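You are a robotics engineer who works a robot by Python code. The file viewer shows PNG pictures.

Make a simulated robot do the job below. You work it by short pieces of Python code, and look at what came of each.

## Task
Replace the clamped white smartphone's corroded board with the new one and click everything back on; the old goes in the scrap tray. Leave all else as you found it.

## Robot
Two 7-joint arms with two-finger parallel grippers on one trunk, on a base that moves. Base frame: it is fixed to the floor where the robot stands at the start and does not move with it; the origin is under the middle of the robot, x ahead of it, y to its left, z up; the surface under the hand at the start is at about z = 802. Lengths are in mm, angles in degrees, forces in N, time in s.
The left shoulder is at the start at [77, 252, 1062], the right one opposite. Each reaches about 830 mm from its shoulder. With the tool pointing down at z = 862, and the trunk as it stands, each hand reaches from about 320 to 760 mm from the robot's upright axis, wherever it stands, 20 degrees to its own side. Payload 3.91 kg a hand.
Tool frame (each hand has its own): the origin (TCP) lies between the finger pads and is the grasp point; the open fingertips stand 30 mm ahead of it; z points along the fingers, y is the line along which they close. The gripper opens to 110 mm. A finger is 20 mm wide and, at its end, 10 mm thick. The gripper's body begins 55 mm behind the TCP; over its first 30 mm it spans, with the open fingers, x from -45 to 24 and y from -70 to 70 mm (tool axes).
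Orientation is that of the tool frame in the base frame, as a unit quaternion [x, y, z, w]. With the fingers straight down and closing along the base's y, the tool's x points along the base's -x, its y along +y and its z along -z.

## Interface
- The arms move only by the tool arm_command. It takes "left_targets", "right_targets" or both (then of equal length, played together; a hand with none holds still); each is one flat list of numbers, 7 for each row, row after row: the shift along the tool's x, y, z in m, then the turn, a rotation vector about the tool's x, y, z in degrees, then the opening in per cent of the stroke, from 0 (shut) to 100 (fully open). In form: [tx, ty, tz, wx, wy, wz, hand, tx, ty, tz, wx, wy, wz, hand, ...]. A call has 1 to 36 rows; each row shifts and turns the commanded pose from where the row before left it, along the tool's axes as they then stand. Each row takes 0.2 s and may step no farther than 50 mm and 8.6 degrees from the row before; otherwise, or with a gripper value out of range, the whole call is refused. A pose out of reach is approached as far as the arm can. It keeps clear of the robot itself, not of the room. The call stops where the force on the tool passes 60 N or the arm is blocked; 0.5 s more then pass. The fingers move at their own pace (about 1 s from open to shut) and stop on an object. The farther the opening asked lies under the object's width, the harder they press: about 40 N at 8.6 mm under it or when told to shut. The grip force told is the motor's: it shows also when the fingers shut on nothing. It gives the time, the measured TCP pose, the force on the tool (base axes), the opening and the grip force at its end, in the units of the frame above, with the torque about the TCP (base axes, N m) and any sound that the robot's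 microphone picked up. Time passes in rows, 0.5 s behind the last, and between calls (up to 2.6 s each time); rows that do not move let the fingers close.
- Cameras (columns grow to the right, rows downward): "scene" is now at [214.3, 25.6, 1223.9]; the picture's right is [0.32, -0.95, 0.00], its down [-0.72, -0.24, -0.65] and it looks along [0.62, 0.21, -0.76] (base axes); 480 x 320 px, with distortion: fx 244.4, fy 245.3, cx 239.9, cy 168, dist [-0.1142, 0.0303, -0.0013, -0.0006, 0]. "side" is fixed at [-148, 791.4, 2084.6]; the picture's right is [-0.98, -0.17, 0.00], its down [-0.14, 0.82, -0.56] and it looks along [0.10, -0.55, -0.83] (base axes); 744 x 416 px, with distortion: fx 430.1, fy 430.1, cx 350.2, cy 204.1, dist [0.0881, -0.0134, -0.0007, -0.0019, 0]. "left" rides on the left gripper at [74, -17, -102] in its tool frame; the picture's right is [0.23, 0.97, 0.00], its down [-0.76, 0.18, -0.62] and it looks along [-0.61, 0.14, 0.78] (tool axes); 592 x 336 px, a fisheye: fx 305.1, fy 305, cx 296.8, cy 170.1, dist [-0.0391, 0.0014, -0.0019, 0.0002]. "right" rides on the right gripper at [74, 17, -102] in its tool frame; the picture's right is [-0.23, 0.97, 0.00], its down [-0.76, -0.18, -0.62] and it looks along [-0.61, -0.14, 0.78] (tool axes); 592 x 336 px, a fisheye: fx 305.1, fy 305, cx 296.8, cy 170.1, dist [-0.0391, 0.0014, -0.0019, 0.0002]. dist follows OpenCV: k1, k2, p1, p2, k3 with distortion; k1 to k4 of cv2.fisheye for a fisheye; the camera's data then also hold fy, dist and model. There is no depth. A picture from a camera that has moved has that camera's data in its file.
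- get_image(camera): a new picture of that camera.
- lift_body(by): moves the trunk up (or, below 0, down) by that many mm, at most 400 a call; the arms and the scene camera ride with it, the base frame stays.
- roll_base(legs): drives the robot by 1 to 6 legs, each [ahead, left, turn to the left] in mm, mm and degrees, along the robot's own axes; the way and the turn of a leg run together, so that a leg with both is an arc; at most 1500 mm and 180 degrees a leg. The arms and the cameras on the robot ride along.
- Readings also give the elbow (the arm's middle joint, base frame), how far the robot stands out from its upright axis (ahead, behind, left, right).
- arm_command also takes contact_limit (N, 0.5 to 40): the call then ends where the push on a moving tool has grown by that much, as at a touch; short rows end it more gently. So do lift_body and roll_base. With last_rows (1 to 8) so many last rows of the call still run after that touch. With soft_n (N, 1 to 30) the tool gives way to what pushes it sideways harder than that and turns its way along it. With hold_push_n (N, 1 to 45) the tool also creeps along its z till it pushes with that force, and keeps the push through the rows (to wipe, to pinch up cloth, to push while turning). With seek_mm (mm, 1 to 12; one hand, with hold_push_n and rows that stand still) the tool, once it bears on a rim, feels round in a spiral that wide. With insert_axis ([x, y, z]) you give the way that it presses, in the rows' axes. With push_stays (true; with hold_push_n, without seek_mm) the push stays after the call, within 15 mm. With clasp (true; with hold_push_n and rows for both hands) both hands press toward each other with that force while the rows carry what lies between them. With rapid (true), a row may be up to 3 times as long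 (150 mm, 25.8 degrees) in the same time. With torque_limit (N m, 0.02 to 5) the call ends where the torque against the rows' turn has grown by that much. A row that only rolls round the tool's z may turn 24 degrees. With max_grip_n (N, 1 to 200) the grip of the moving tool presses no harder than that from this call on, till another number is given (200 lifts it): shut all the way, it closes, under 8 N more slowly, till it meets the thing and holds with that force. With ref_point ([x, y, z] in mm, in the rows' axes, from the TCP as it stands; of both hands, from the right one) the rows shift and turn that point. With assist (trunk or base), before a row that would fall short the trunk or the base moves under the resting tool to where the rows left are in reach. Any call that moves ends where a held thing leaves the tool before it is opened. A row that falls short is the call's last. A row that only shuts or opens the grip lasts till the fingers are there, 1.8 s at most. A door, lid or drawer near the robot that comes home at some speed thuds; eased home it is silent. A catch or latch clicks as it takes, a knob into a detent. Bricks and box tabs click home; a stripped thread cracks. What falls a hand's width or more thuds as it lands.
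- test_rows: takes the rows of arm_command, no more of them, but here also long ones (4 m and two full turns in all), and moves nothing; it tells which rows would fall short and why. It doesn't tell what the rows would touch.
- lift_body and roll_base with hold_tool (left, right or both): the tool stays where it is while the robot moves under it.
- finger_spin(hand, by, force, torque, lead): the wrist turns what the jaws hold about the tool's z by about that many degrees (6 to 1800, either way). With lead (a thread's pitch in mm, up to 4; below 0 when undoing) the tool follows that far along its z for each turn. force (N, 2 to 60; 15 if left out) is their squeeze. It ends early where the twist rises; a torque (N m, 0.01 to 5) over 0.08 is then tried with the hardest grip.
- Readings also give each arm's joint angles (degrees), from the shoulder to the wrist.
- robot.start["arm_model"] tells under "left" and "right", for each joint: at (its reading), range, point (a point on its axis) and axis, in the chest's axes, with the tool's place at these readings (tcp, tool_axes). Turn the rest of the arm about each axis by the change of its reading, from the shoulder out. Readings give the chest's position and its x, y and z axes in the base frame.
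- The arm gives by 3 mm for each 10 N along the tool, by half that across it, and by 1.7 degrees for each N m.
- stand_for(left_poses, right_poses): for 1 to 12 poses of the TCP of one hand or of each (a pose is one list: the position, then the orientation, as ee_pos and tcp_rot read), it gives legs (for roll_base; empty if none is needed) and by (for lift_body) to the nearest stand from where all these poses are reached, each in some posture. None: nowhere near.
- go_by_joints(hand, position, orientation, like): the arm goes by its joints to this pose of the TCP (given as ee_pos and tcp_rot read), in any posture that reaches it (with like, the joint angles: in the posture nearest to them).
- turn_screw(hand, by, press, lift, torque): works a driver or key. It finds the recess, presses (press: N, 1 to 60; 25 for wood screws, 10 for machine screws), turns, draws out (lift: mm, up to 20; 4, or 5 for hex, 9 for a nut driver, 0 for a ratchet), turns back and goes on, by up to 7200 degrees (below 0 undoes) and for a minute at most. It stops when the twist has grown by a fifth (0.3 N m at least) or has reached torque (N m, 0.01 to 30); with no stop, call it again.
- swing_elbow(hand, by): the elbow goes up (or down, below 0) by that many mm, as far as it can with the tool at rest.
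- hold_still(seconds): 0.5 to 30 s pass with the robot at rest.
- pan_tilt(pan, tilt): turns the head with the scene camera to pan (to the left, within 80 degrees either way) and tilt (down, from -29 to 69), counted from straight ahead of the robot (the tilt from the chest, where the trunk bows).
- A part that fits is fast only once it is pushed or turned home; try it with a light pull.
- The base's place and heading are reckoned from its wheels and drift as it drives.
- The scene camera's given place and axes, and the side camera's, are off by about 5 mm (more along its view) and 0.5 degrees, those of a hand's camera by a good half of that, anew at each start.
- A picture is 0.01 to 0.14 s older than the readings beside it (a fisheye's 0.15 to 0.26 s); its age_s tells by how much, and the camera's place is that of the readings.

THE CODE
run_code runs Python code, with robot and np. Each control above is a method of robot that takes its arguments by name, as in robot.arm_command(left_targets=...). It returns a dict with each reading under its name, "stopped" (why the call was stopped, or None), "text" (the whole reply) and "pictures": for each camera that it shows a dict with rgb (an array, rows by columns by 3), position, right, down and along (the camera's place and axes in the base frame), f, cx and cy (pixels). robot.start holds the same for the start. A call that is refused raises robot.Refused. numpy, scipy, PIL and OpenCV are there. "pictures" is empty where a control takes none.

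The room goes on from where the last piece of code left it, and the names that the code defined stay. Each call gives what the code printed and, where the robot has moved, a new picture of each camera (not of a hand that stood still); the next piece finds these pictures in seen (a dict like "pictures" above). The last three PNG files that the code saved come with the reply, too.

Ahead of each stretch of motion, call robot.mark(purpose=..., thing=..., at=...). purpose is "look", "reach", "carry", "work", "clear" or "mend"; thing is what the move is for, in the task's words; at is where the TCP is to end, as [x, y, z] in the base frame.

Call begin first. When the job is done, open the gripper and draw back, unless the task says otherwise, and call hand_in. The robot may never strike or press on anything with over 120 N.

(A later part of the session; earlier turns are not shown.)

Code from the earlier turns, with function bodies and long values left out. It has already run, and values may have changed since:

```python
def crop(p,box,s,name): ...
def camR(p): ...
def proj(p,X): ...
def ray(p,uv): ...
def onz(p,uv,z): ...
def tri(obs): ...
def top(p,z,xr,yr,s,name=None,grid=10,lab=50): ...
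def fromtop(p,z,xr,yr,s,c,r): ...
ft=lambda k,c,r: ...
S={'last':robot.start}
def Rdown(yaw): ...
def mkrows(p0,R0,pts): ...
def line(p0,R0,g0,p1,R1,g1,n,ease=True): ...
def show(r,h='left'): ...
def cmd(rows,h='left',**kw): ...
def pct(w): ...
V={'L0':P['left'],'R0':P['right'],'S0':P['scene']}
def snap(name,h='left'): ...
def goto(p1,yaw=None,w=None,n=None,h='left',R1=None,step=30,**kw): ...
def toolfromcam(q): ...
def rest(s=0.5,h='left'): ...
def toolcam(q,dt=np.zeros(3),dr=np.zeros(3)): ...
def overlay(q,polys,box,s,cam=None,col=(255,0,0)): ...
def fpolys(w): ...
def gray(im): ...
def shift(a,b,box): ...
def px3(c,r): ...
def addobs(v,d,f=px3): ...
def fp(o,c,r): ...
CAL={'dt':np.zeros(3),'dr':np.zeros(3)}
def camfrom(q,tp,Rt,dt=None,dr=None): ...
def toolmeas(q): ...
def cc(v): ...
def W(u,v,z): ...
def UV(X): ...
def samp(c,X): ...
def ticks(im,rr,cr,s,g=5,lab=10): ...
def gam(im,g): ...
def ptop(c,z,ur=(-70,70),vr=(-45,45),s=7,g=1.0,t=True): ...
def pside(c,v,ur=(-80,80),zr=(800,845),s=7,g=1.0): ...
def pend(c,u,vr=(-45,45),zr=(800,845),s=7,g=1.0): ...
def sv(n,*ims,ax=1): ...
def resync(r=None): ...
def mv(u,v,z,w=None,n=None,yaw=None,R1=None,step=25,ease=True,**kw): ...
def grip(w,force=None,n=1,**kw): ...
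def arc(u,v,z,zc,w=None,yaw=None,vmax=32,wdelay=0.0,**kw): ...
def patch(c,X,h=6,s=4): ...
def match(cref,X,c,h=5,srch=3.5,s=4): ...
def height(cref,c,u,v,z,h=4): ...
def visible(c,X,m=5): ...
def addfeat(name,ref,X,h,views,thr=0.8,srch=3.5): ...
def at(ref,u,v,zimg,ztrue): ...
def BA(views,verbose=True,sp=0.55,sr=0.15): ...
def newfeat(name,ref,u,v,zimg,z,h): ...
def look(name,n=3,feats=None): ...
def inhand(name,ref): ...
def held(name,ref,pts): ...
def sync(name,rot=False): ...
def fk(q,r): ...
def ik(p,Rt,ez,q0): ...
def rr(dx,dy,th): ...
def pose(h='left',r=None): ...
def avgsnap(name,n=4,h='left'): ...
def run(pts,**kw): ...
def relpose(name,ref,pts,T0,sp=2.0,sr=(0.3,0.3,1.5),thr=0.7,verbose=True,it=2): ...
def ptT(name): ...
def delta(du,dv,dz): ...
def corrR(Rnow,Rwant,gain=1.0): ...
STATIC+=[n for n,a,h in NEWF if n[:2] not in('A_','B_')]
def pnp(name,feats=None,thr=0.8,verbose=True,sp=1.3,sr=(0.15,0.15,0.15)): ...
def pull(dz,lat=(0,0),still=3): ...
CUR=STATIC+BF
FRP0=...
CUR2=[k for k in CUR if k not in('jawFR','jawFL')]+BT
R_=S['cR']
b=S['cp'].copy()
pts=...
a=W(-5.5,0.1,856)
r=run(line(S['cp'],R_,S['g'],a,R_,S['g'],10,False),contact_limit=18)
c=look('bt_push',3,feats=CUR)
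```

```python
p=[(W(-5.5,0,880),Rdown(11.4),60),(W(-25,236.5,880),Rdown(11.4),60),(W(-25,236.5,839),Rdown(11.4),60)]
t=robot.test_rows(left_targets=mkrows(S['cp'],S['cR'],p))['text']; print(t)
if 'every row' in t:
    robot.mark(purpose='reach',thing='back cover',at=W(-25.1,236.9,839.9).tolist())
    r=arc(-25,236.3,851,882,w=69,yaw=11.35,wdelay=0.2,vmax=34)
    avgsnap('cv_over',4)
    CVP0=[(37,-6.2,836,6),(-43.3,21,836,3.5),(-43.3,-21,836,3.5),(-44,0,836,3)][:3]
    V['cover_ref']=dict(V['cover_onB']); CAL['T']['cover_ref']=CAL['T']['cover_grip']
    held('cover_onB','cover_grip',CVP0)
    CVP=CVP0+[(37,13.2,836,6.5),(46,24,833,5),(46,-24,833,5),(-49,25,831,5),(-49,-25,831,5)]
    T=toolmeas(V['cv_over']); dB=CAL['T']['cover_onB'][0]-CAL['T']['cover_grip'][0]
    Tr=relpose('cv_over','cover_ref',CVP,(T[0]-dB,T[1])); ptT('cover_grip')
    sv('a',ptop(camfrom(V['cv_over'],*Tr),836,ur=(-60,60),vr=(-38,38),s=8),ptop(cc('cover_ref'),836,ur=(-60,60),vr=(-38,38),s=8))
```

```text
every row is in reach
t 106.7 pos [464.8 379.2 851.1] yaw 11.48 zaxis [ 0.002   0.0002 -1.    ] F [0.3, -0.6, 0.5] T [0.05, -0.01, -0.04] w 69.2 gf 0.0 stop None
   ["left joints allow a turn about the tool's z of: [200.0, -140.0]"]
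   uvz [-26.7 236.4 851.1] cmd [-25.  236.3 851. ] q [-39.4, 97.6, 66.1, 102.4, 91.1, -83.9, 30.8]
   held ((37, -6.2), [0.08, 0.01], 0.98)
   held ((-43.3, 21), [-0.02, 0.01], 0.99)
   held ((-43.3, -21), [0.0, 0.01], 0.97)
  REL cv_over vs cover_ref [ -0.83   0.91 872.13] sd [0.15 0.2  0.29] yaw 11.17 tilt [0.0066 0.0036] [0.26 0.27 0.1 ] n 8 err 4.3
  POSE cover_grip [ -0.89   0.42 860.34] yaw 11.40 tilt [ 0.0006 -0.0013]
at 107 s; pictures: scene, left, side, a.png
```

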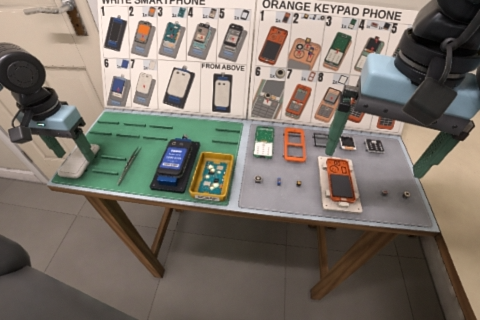

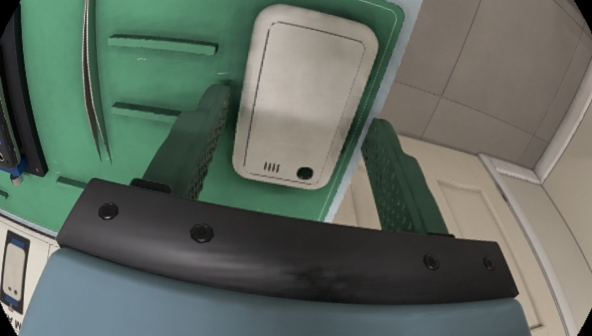

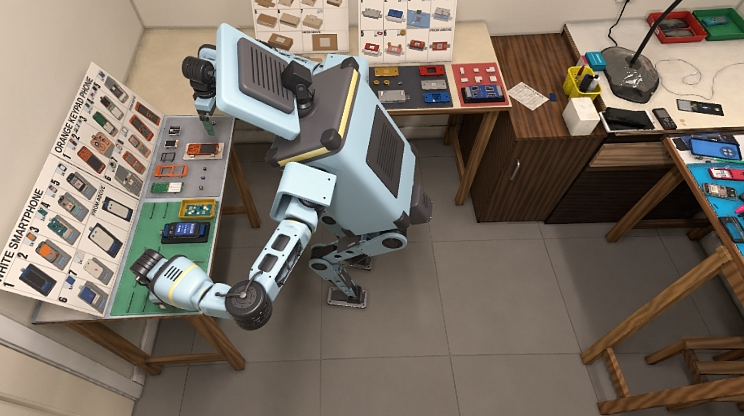

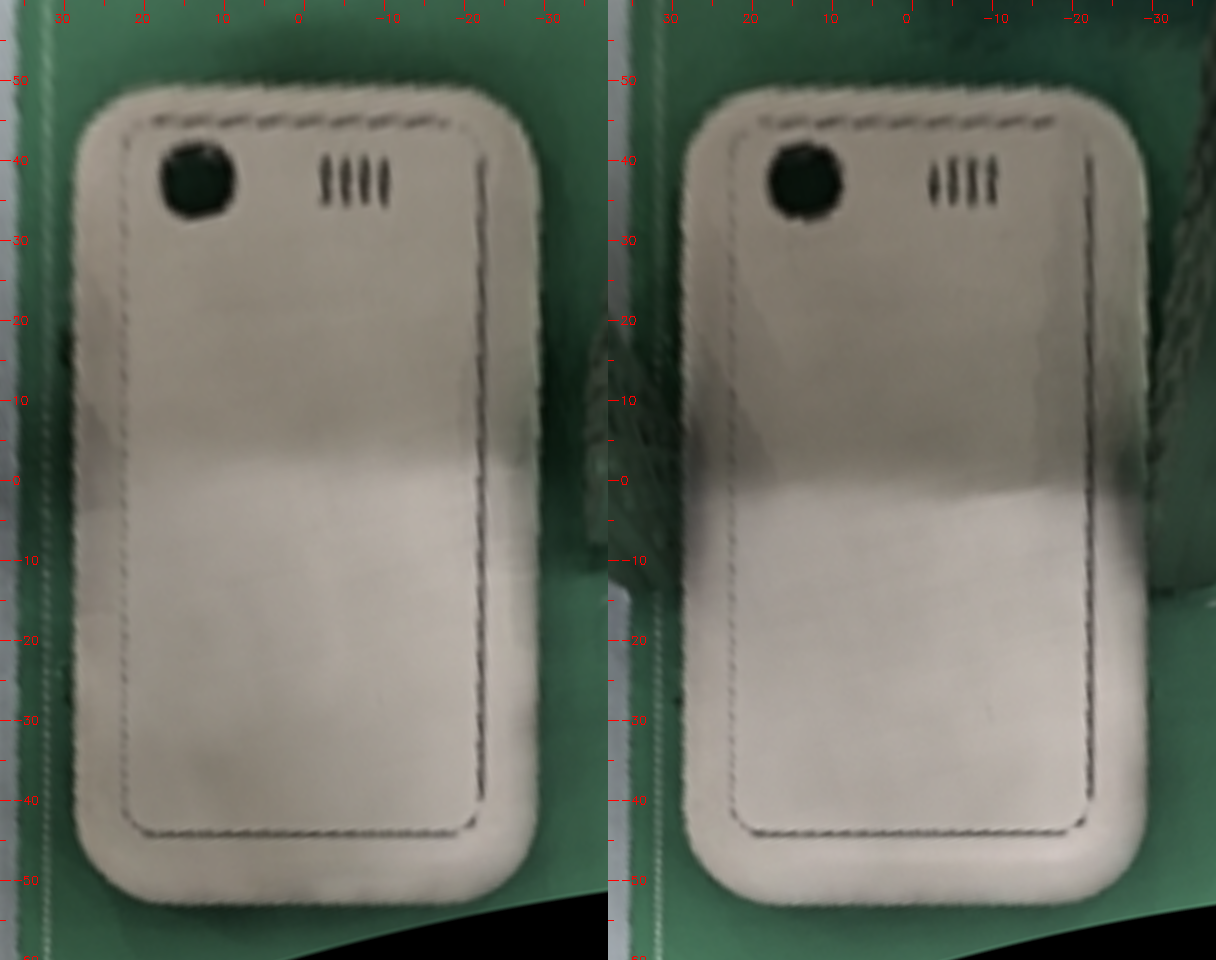

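```python
CVP=CVP0+[(37,13.2,836,6.5),(46,-24,833,5),(-49,25,831,5),(-49,-25,831,5),(44,18,836,3)]
Tr=relpose('cv_over','cover_ref',CVP,(T[0]-dB,T[1]))
p1=S['cp']+(W(-0.6,0.42,860.0)-Tr[0])
r=run(line(S['cp'],S['cR'],S['g'],p1,Rdown(11.42),pct(66),4),contact_limit=3)
avgsnap('cv_pre',3); Tr=relpose('cv_pre','cover_ref',CVP,CAL['T']['cover_grip'])
if abs(Tr[0][2]-860.2)<1.3 and not r['stopped']:
    r=grip(0,28)
    avgsnap('cv_grip',3); Tr=relpose('cv_grip','cover_ref',CVP,CAL['T']['cover_grip'])
```

```text
REL cv_over vs cover_ref [ -0.79   0.97 872.21] sd [0.13 0.17 0.25] yaw 11.27 tilt [0.0052 0.0018] [0.23 0.22 0.08] n 8 err 4.5
t 108.1 pos [465.5 377.8 837.2] yaw 11.48 zaxis [ 0.002   0.0002 -1.    ] F [0.7, -0.3, 0.3] T [0.01, 0.02, 0.0] w 65.8 gf 0.0 stop None
   ["left joints allow a turn about the tool's z of: [200.0, -140.0]"]
   uvz [-26.3 234.9 837.2] cmd [-24.8 235.7 838.8] q [-40.4, 97.9, 64.9, 102.4, 90.5, -81.7, 31.1]
  REL cv_pre vs cover_ref [ -0.64   0.13 858.39] sd [0.07 0.1  0.15] yaw 11.39 tilt [-0.0005  0.0005] [0.22 0.13 0.05] n 8 err 0.3
at 108 s; pictures: scene, left, side
```

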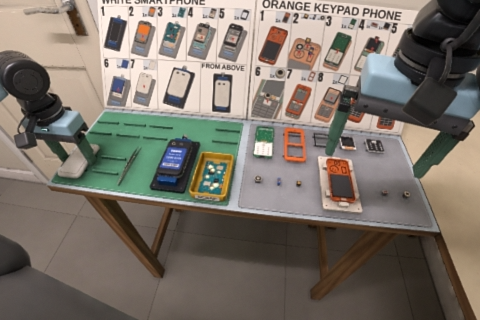

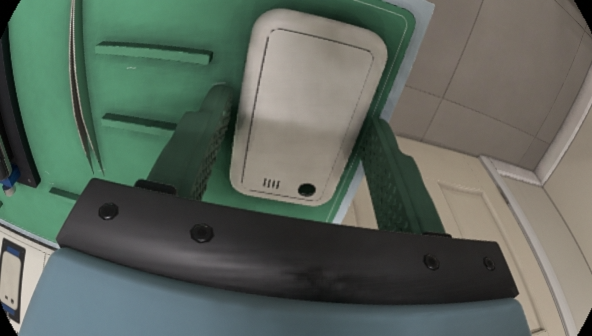

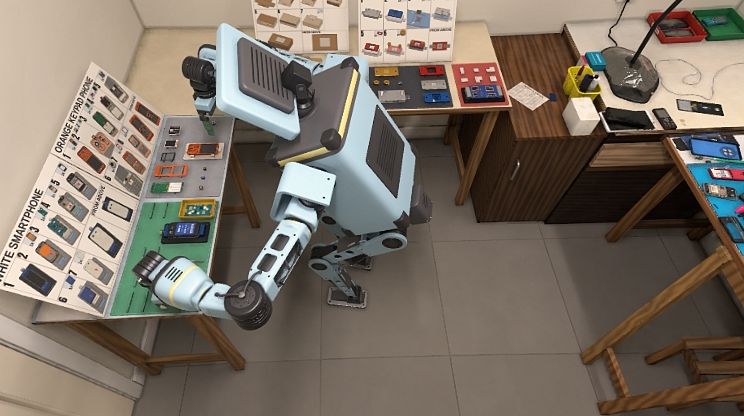

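```python
a=S['cp']+delta(0,0.3,1.7)
r=run([(a,S['cR'],S['g']),(a,S['cR'],0)],max_grip_n=28)
avgsnap('cv_grip',3); Tr=relpose('cv_grip','cover_ref',CVP,CAL['T']['cover_grip'])
TC=Tr
if 858.8<Tr[0][2]<861.3 and abs(r['left_width']-59.2)<1:
    robot.mark(purpose='carry',thing='back cover',at=Tr[0].tolist())
    u,v,z=UV(Tr[0])
    r=arc(u+0.3,v-0.4,z+10,882,yaw=11.42,vmax=30)
    CUR3=[k for k in CUR if k not in('jawFR','jawFL','trFL','B_hole','B_spk')]
    c=look('cv_hover',4,feats=CUR3)
    TC=relpose('cv_hover','cover_ref',CVP0+[(44,18,836,3)],TC)
    V['chk']=dict(V['cover_grip']); pnp('chk',CUR3); ptT('cover_grip')
    sv('a',ptop(c,827,ur=(-70,66),vr=(-38,38),s=8,g=0.8),ptop(cc('cover_grip'),827,ur=(-70,66),vr=(-38,38),s=8,g=0.8))
```

```text
t 108.8 pos [465.  378.5 840. ] yaw 11.48 zaxis [ 0.002   0.0002 -1.    ] F [0.4, -0.7, 0.5] T [-0.01, 0.03, -0.02] w 59.2 gf 25.5 stop None
   ["left joints allow a turn about the tool's z of: [200.0, -140.0]"]
   uvz [-26.7 235.7 840. ] cmd [-24.8 236.  840.5] q [-40.1, 97.9, 65.0, 102.4, 90.7, -82.1, 31.0]
  REL cv_grip vs cover_ref [ -0.7    0.4  859.57] sd [0.09 0.12 0.19] yaw 11.32 tilt [0.0029 0.0019] [0.24 0.17 0.07] n 8 err 0.8
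t 111.8 pos [535.2 153.6 869.1] yaw 11.48 zaxis [-0.0002  0.002  -1.    ] F [0.3, 0.5, -0.6] T [0.01, 0.0, -0.01] w 58.7 gf 25.5 stop None
   ["left joints allow a turn about the tool's z of: [230.0, -110.0]"]
   uvz [ -2.3   1.4 869.1] cmd [ -0.4  -0.  869.6] q [-44.9, 128.4, 72.7, 104.3, 95.9, -81.1, 62.5]
  PNP cv_hover [ -0.71   1.37 870.88] sd [0.17 0.26 0.17] yaw 11.35 tilt [-0.0016  0.0011] 7 bad [] vs reading [0.5 0.3 1.8]
  REL cv_hover vs cover_ref [ -0.66   0.37 859.72] sd [0.1  0.13 0.23] yaw 11.28 tilt [ 0.0015 -0.0003] [0.28 0.18 0.09] n 4 err 0.3
  PNP chk [ -0.92   0.44 860.31] sd [0.14 0.26 0.12] yaw 11.39 tilt [ 0.0014 -0.001 ] 8 bad [] vs reading [-0.6  0.3  0.1]
  POSE cover_grip [ -0.89   0.42 860.34] yaw 11.40 tilt [ 0.0006 -0.0013]
at 112 s; pictures: scene, left, side, a.png
```

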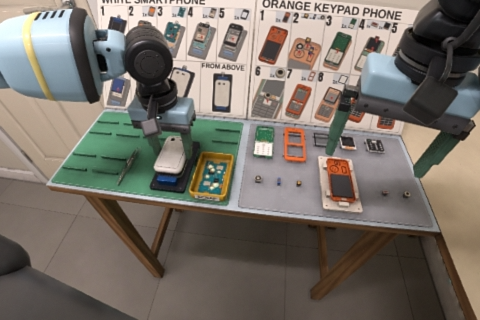

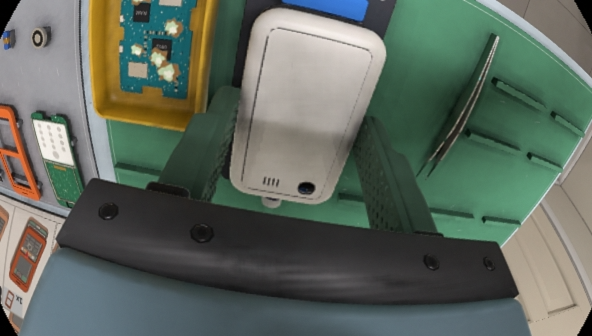

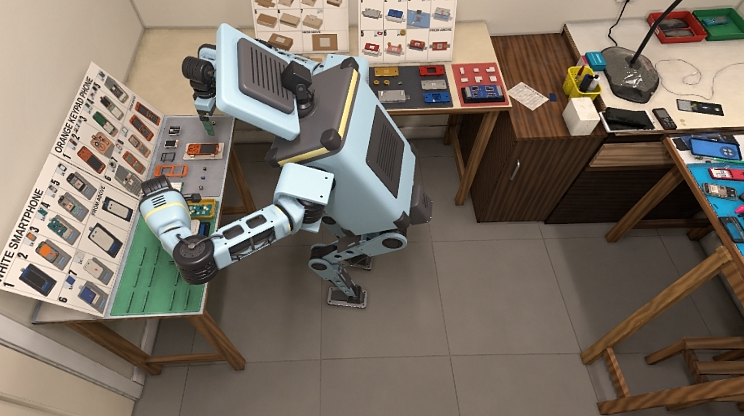

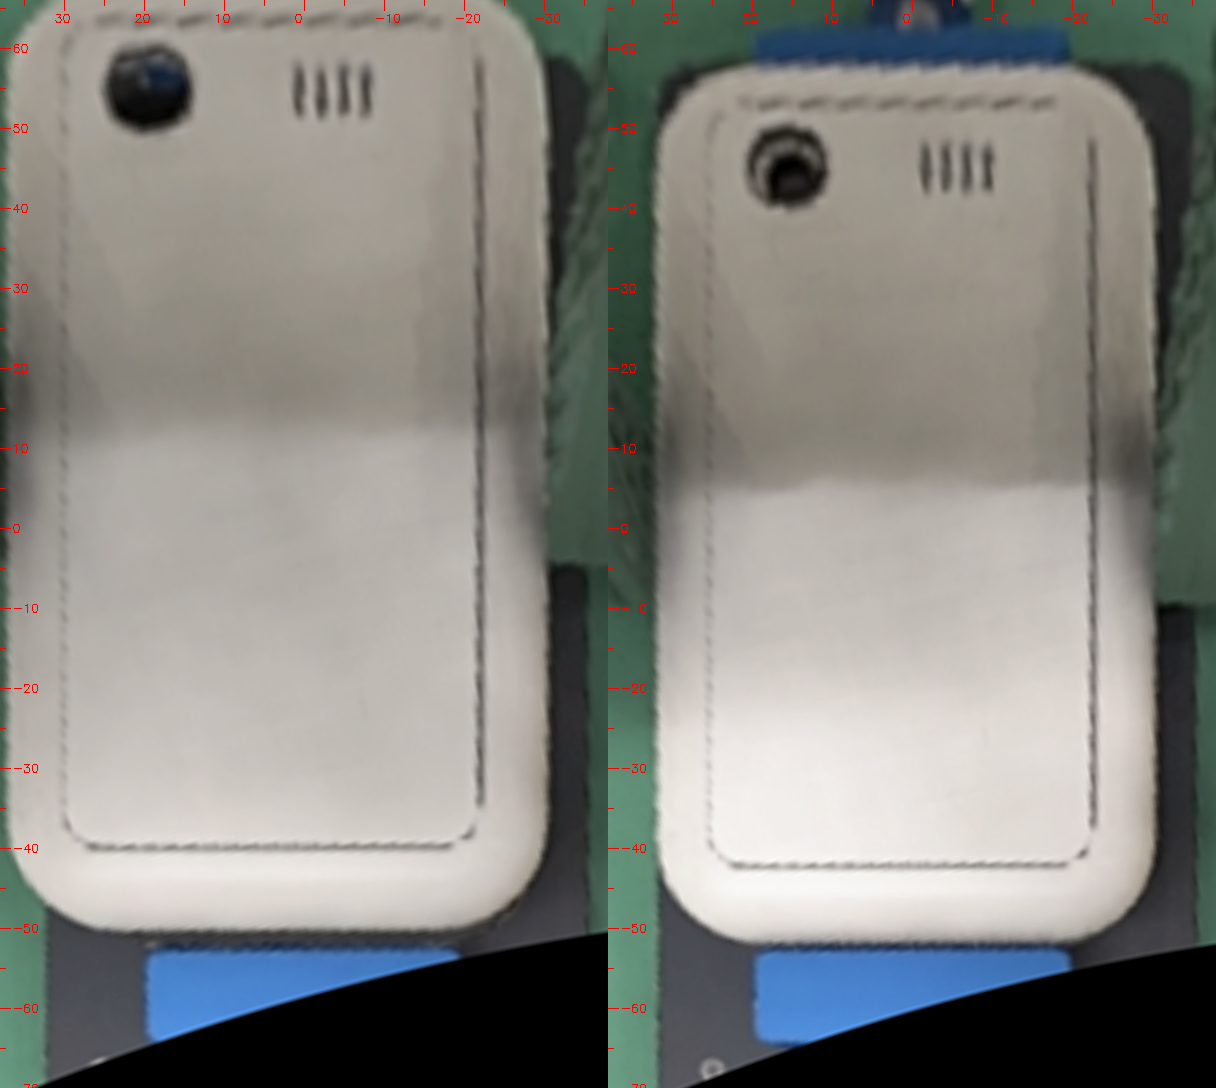

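```python
for i,(u,v,z,h) in enumerate([(-63,-17.5,824,3.5)]): pass
OLDB=[]
for n,(u,v,h) in dict(t_can2=(5,-99,8),t_c2=(3,-76,7),t_c3=(-9,-99,5),t_ram=(-33,-98,6),t_c1=(-26,-76,6)).items():
    newfeat(n,'fr_press',u,v,806,806,h); OLDB.append(n)
CUR3+=OLDB
pnp('cv_hover',CUR3)
r=run(line(S['cp'],S['cR'],0,W(-0.3,-0.1,861.5),Rdown(11.4),0,5),contact_limit=2.5)
c=look('cv_low',4,feats=CUR3)
```

```text
PNP cv_hover [ -0.61   1.2  870.95] sd [0.14 0.15 0.15] yaw 11.35 tilt [-0.0017  0.0021] 12 bad [] vs reading [0.6 0.1 1.9]
t 113.2 pos [534.1 152.8 861.1] yaw 11.48 zaxis [ 0.002   0.0002 -1.    ] F [0.2, 0.3, 0.4] T [-0.01, -0.06, -0.03] w 58.7 gf 24.8 stop None
   ["left joints allow a turn about the tool's z of: [230.0, -110.0]"]
   uvz [ -3.5   0.8 861.1] cmd [ -0.3  -0.1 861.5] q [-45.5, 128.5, 72.1, 104.3, 95.3, -80.2, 62.6]
  PNP cv_low [ -0.59   0.12 862.26] sd [0.12 0.13 0.14] yaw 11.36 tilt [0.0003 0.0003] 12 bad [] vs reading [1.7 0.3 0.6]
at 113 s; pictures: scene, left, side
```

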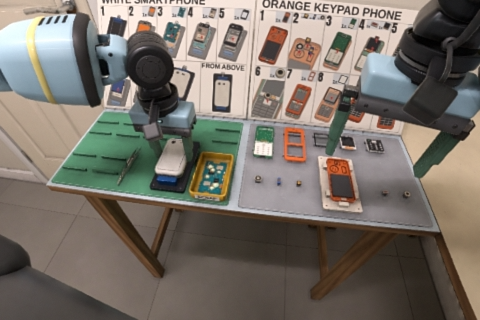

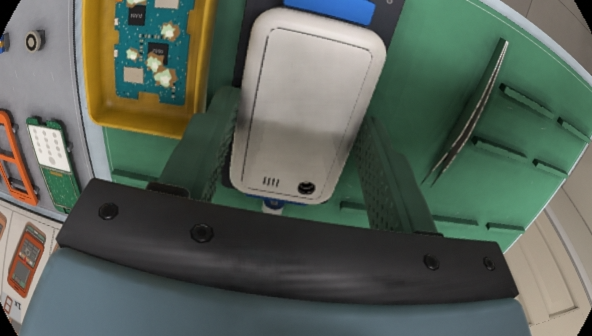

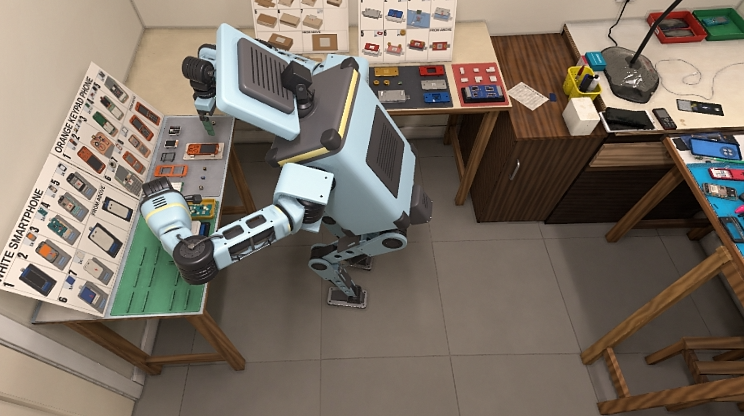

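```python
robot.mark(purpose='work',thing='back cover: click it home',at=W(-0.67,0.38,859.7).tolist())
a=S['cp']+delta(-0.1,0.3,-8.0)
r=run(line(S['cp'],S['cR'],0,a,S['cR'],0,8,False),contact_limit=18)
c=look('cv_press',4,feats=CUR3)
TC=relpose('cv_press','cover_grip',CVP0+[(37,13.2,836,6.5),(44,18,836,3)],TC)
sv('a',ptop(c,836,ur=(-70,66),vr=(-38,38),s=8,g=0.8),ptop(cc('cover_grip'),836,ur=(-70,66),vr=(-38,38),s=8,g=0.8))
```

```text
t 115.0 pos [534.1 153.3 858.2] yaw 11.48 zaxis [ 0.0038  0.0024 -1.    ] F [-1.0, 1.7, 13.1] T [0.03, 0.14, 0.02] w 58.7 gf 25.4 stop None
   ["left joints allow a turn about the tool's z of: [230.0, -110.0]", 'heard: snap']
   uvz [ -3.4   1.3 858.2] cmd [ -0.4   0.2 853.5] q [-45.7, 128.6, 71.9, 104.2, 95.1, -79.8, 62.5]
  PNP cv_press [ -0.67   0.37 859.62] sd [0.12 0.12 0.13] yaw 11.37 tilt [0.0017 0.0012] 12 bad [] vs reading [1.6 0.1 0.3]
  REL cv_press vs cover_grip [ -0.63   0.39 859.69] sd [0.09 0.12 0.21] yaw 11.33 tilt [ 0.0005 -0.0008] [0.25 0.17 0.06] n 5 err 0.1
at 115 s; pictures: scene, side, a.png
```

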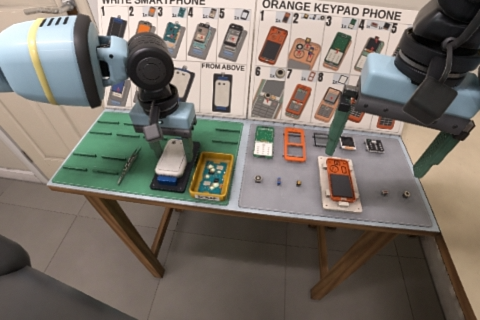

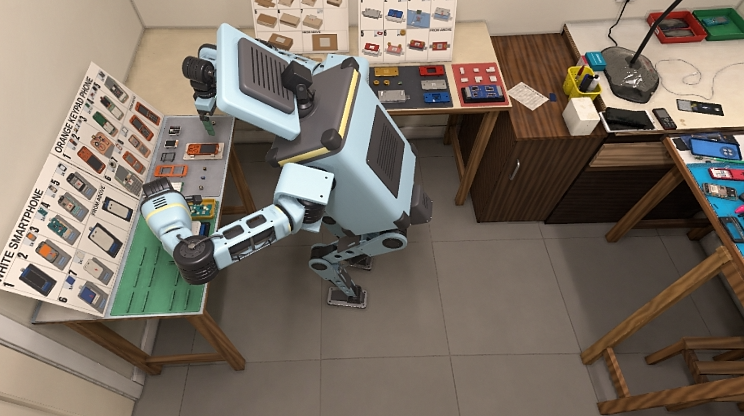

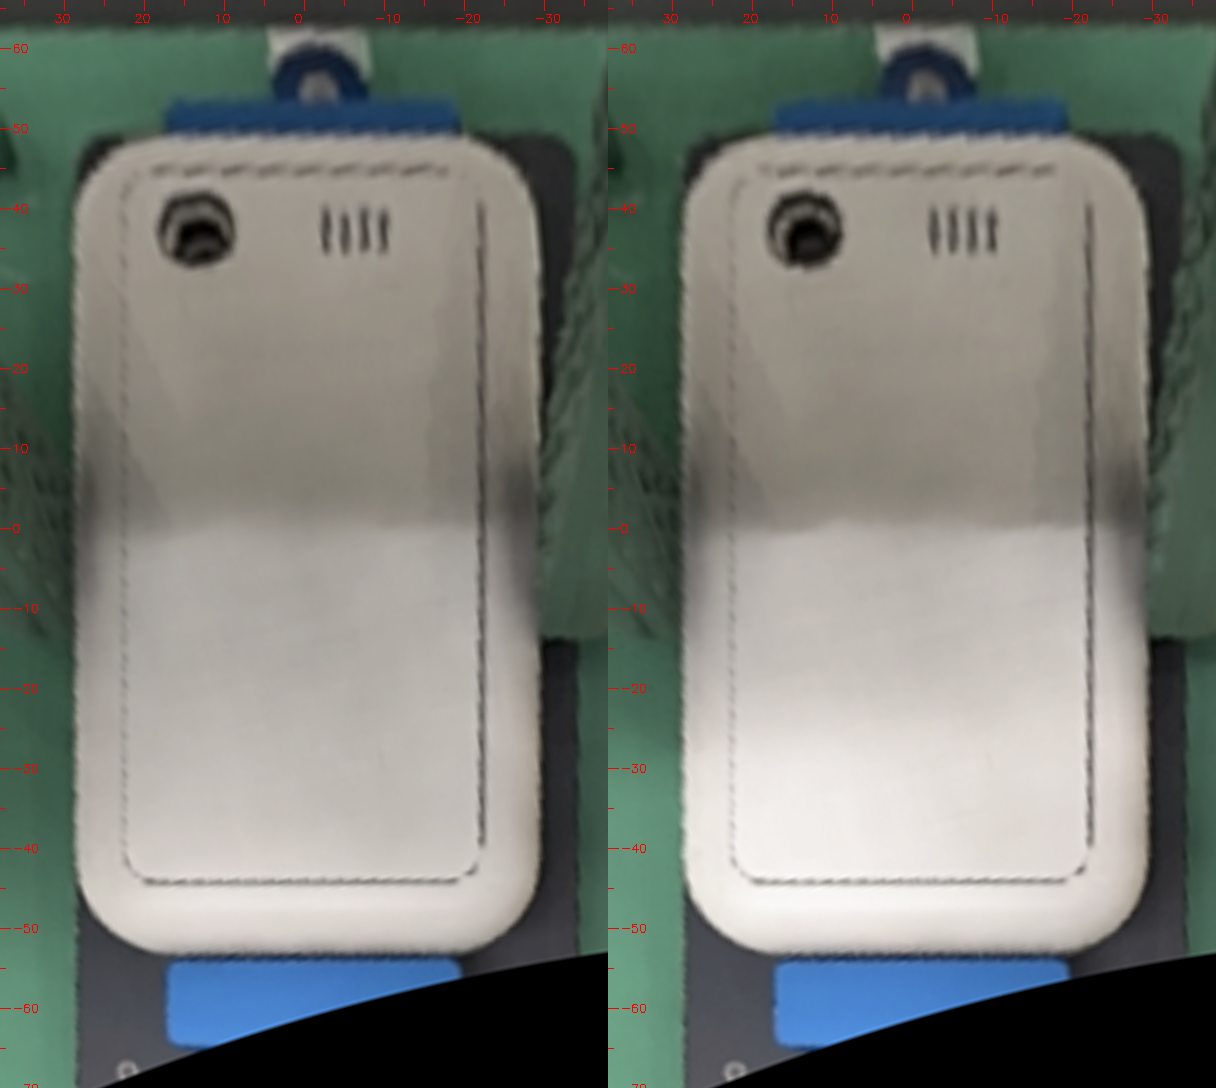

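```python
robot.mark(purpose='work',thing='back cover: light pull to check',at=W(-0.67,0.38,859.7).tolist())
r=pull(6.7,(0,0.1))
print(r['left_mean force'])
c=look('cv_pull',3,feats=CUR3)
```

```text
t 116.3 pos [534.2 153.4 858.3] yaw 11.48 zaxis [ 0.0018  0.0022 -1.    ] F [0.9, -0.7, -0.3] T [0.0, 0.03, -0.02] w 58.7 gf 25.9 stop None
   ["left joints allow a turn about the tool's z of: [230.0, -110.0]"]
   uvz [ -3.3   1.4 858.3] cmd [ -0.4   0.3 860.2] q [-45.4, 128.5, 71.7, 104.4, 95.2, -79.8, 62.5]
[0.24, -0.04, 0.35]
  PNP cv_pull [ -0.6    0.4  859.69] sd [0.11 0.12 0.13] yaw 11.34 tilt [0.0001 0.0004] 12 bad [] vs reading [ 1.5 -0.   0.2]
at 116 s; pictures: scene, side
```

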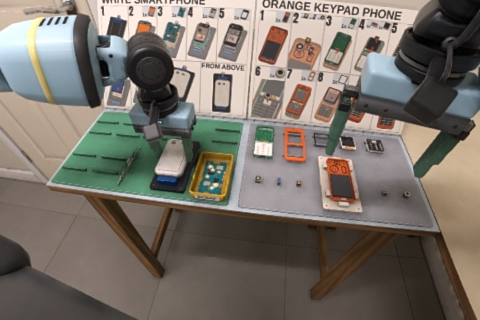

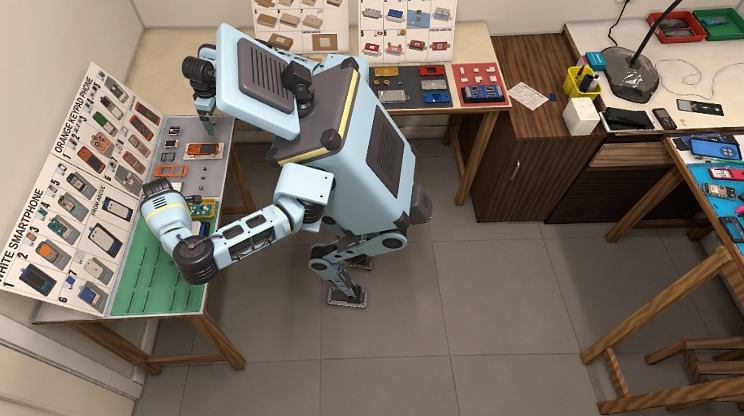

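```python
r=run([(S['cp']+[0,0,1.0],S['cR'],0)]*4)
print(r['left_mean force'])
c=look('cv_pull2',3,feats=CUR3)
```

```text
t 117.2 pos [534.2 153.4 858.4] yaw 11.48 zaxis [ 0.  0. -1.] F [0.5, 0.3, -2.6] T [-0.01, -0.02, -0.01] w 58.7 gf 24.9 stop None
   ["left joints allow a turn about the tool's z of: [230.0, -110.0]"]
   uvz [ -3.3   1.4 858.4] cmd [ -0.4   0.3 861.2] q [-45.4, 128.5, 71.7, 104.4, 95.3, -79.8, 62.5]
[-0.22, -0.27, -2.64]
  PNP cv_pull2 [ -0.57   0.4  859.73] sd [0.11 0.12 0.13] yaw 11.34 tilt [-0.0003  0.0003] 12 bad [] vs reading [ 2.  -0.6  0.6]
at 117 s; pictures: scene, side
```

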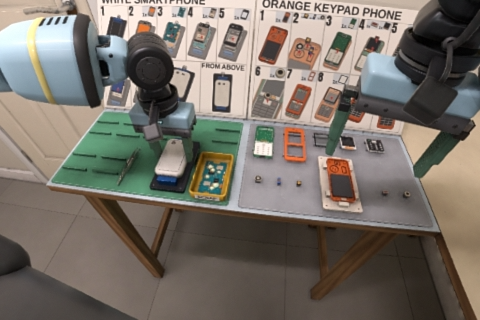

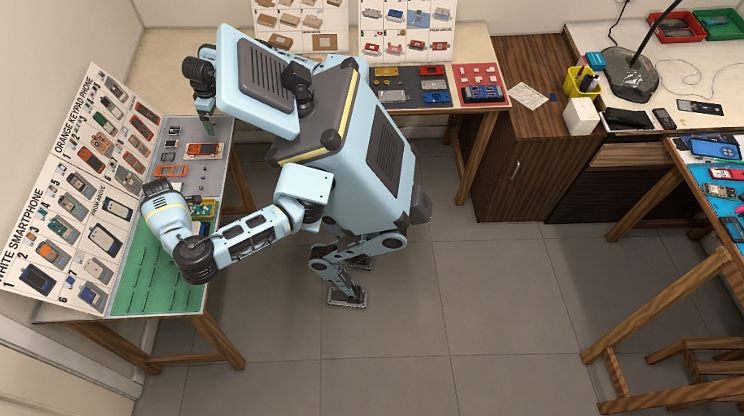

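```python
robot.mark(purpose='clear',thing='white smartphone',at=W(-35,15,965).tolist())
b=S['cp'].copy(); R_=S['cR']
pts=[(b+[0,0,-0.8],R_,pct(68)),(b+[0,0,8],R_,pct(68)),(W(-1,1,890),R_,pct(72)),(W(-10,5,920),R_,pct(90)),(W(-24,11,948),R_,100),(W(-33,14,962),R_,100),(W(-35,15,965),R_,100)]
r=run(pts)
c=look('final',4,feats=[k for k in STATIC if k!='trFL'])
for (u,v,z,h) in CVP0:
    p,s_,d=match(cc('cover_grip'),W(u,v,z),c,h,3); print((u,v),None if d is None else d.round(2),round(s_,2))
sv('a',ptop(c,815,ur=(-110,150),vr=(-260,290),s=2.4,g=0.85),ptop(cc('L1'),815,ur=(-110,150),vr=(-260,290),s=2.4,g=0.85),ax=0)
crop(robot.get_image(camera='scene')['pictures']['scene'],(40,95,440,245),3.5,'b.png')
```

```text
t 119.2 pos [499.6 160.3 965.2] yaw 11.48 zaxis [ 0.004   0.0004 -1.    ] F [-0.2, -0.2, -0.1] T [0.05, 0.02, -0.03] w 110.2 gf 0.1 stop None
   ["left joints allow a turn about the tool's z of: [230.0, -110.0]"]
   uvz [-35.9  15.  965.2] cmd [-35.  15. 965.] q [-33.7, 123.8, 76.3, 110.5, 104.4, -91.5, 64.2]
  PNP final [-34.53  15.05 964.85] sd [0.33 0.37 0.26] yaw 11.35 tilt [ 0.0038 -0.0005] 13 bad [('kp4', 1.4), ('trFR', 0.7), ('jawFL', 1.0), ('jawNL', 3.0)] vs reading [ 0.6  0.3 -0.7]
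(37, -6.2) [-0.25  0.21] 0.87
(-43.3, 21) [-0.08  0.01] 0.84
(-43.3, -21) [0.02 0.21] 0.85
at 119 s; pictures: scene, left, side, a.png, b.png
```

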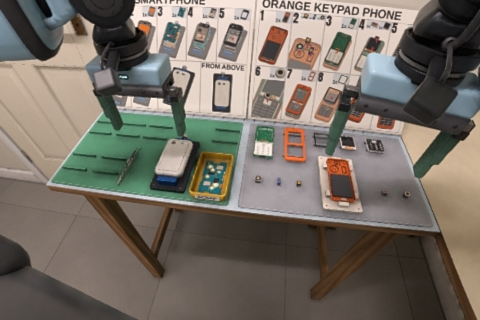

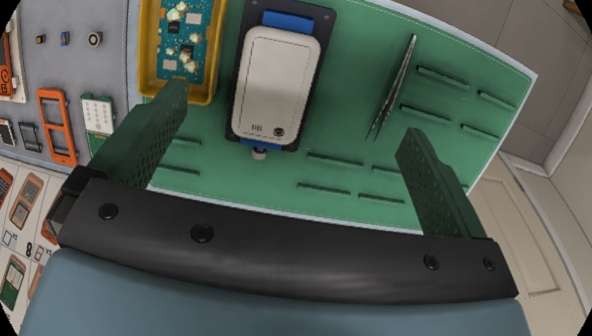

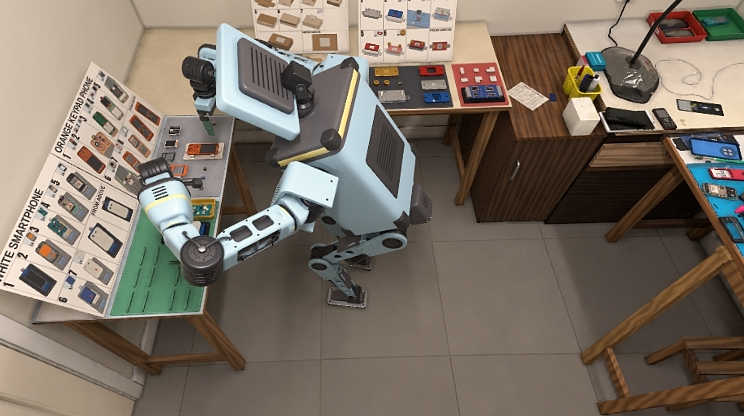

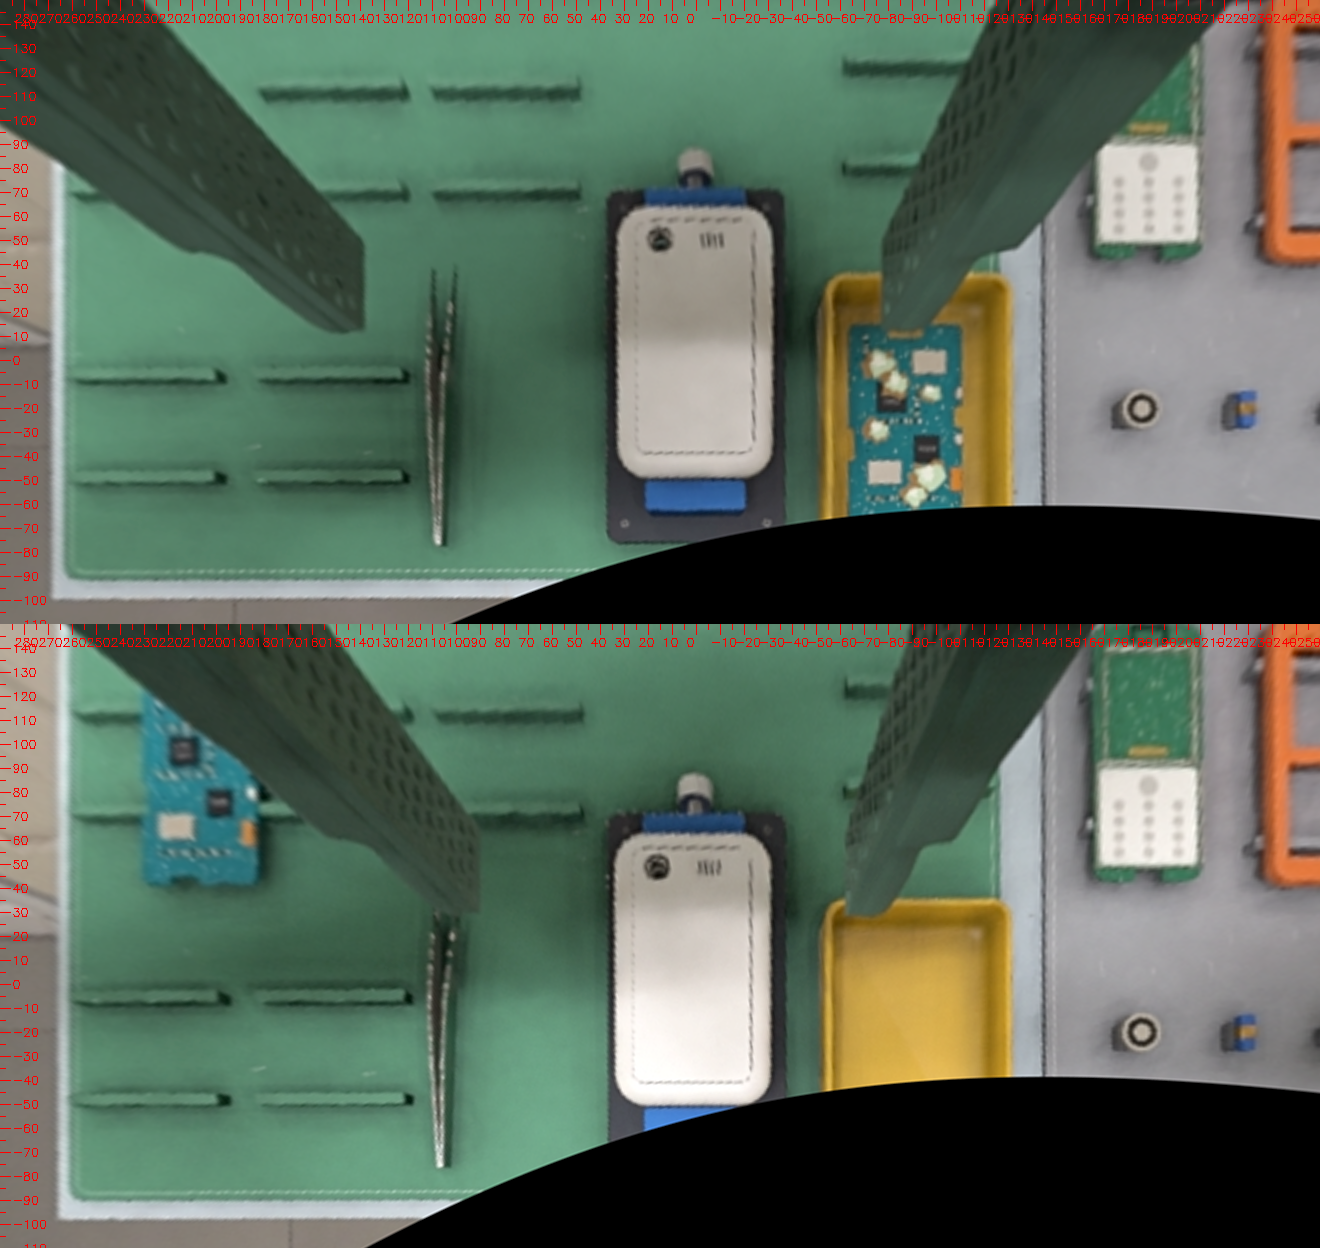

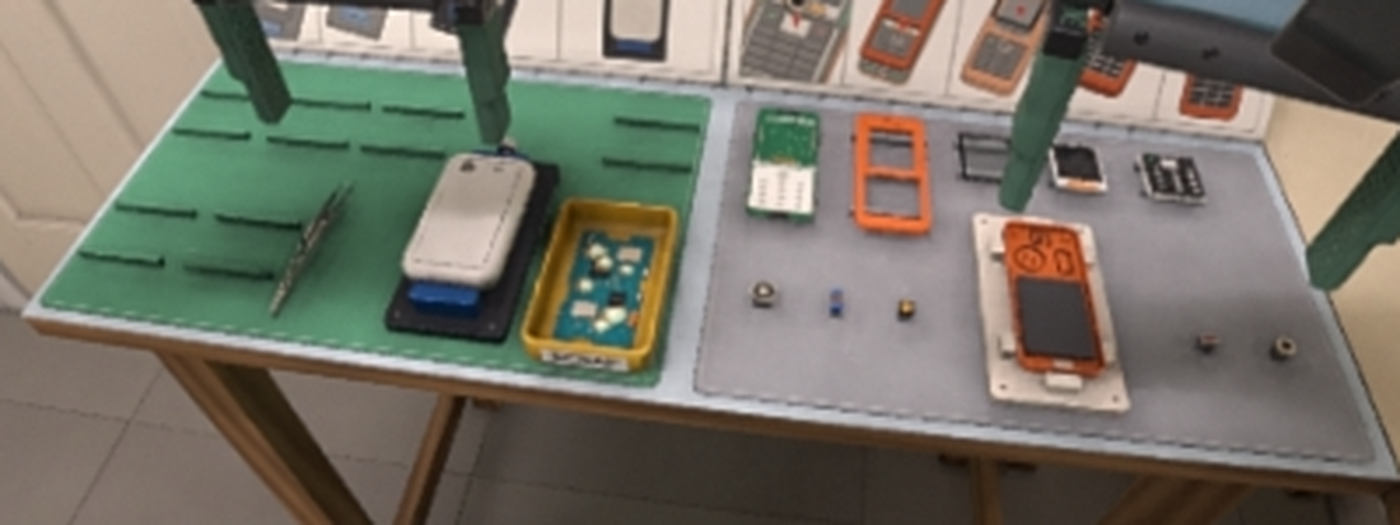

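Request:
hand_in()

```text
Handed in.
```

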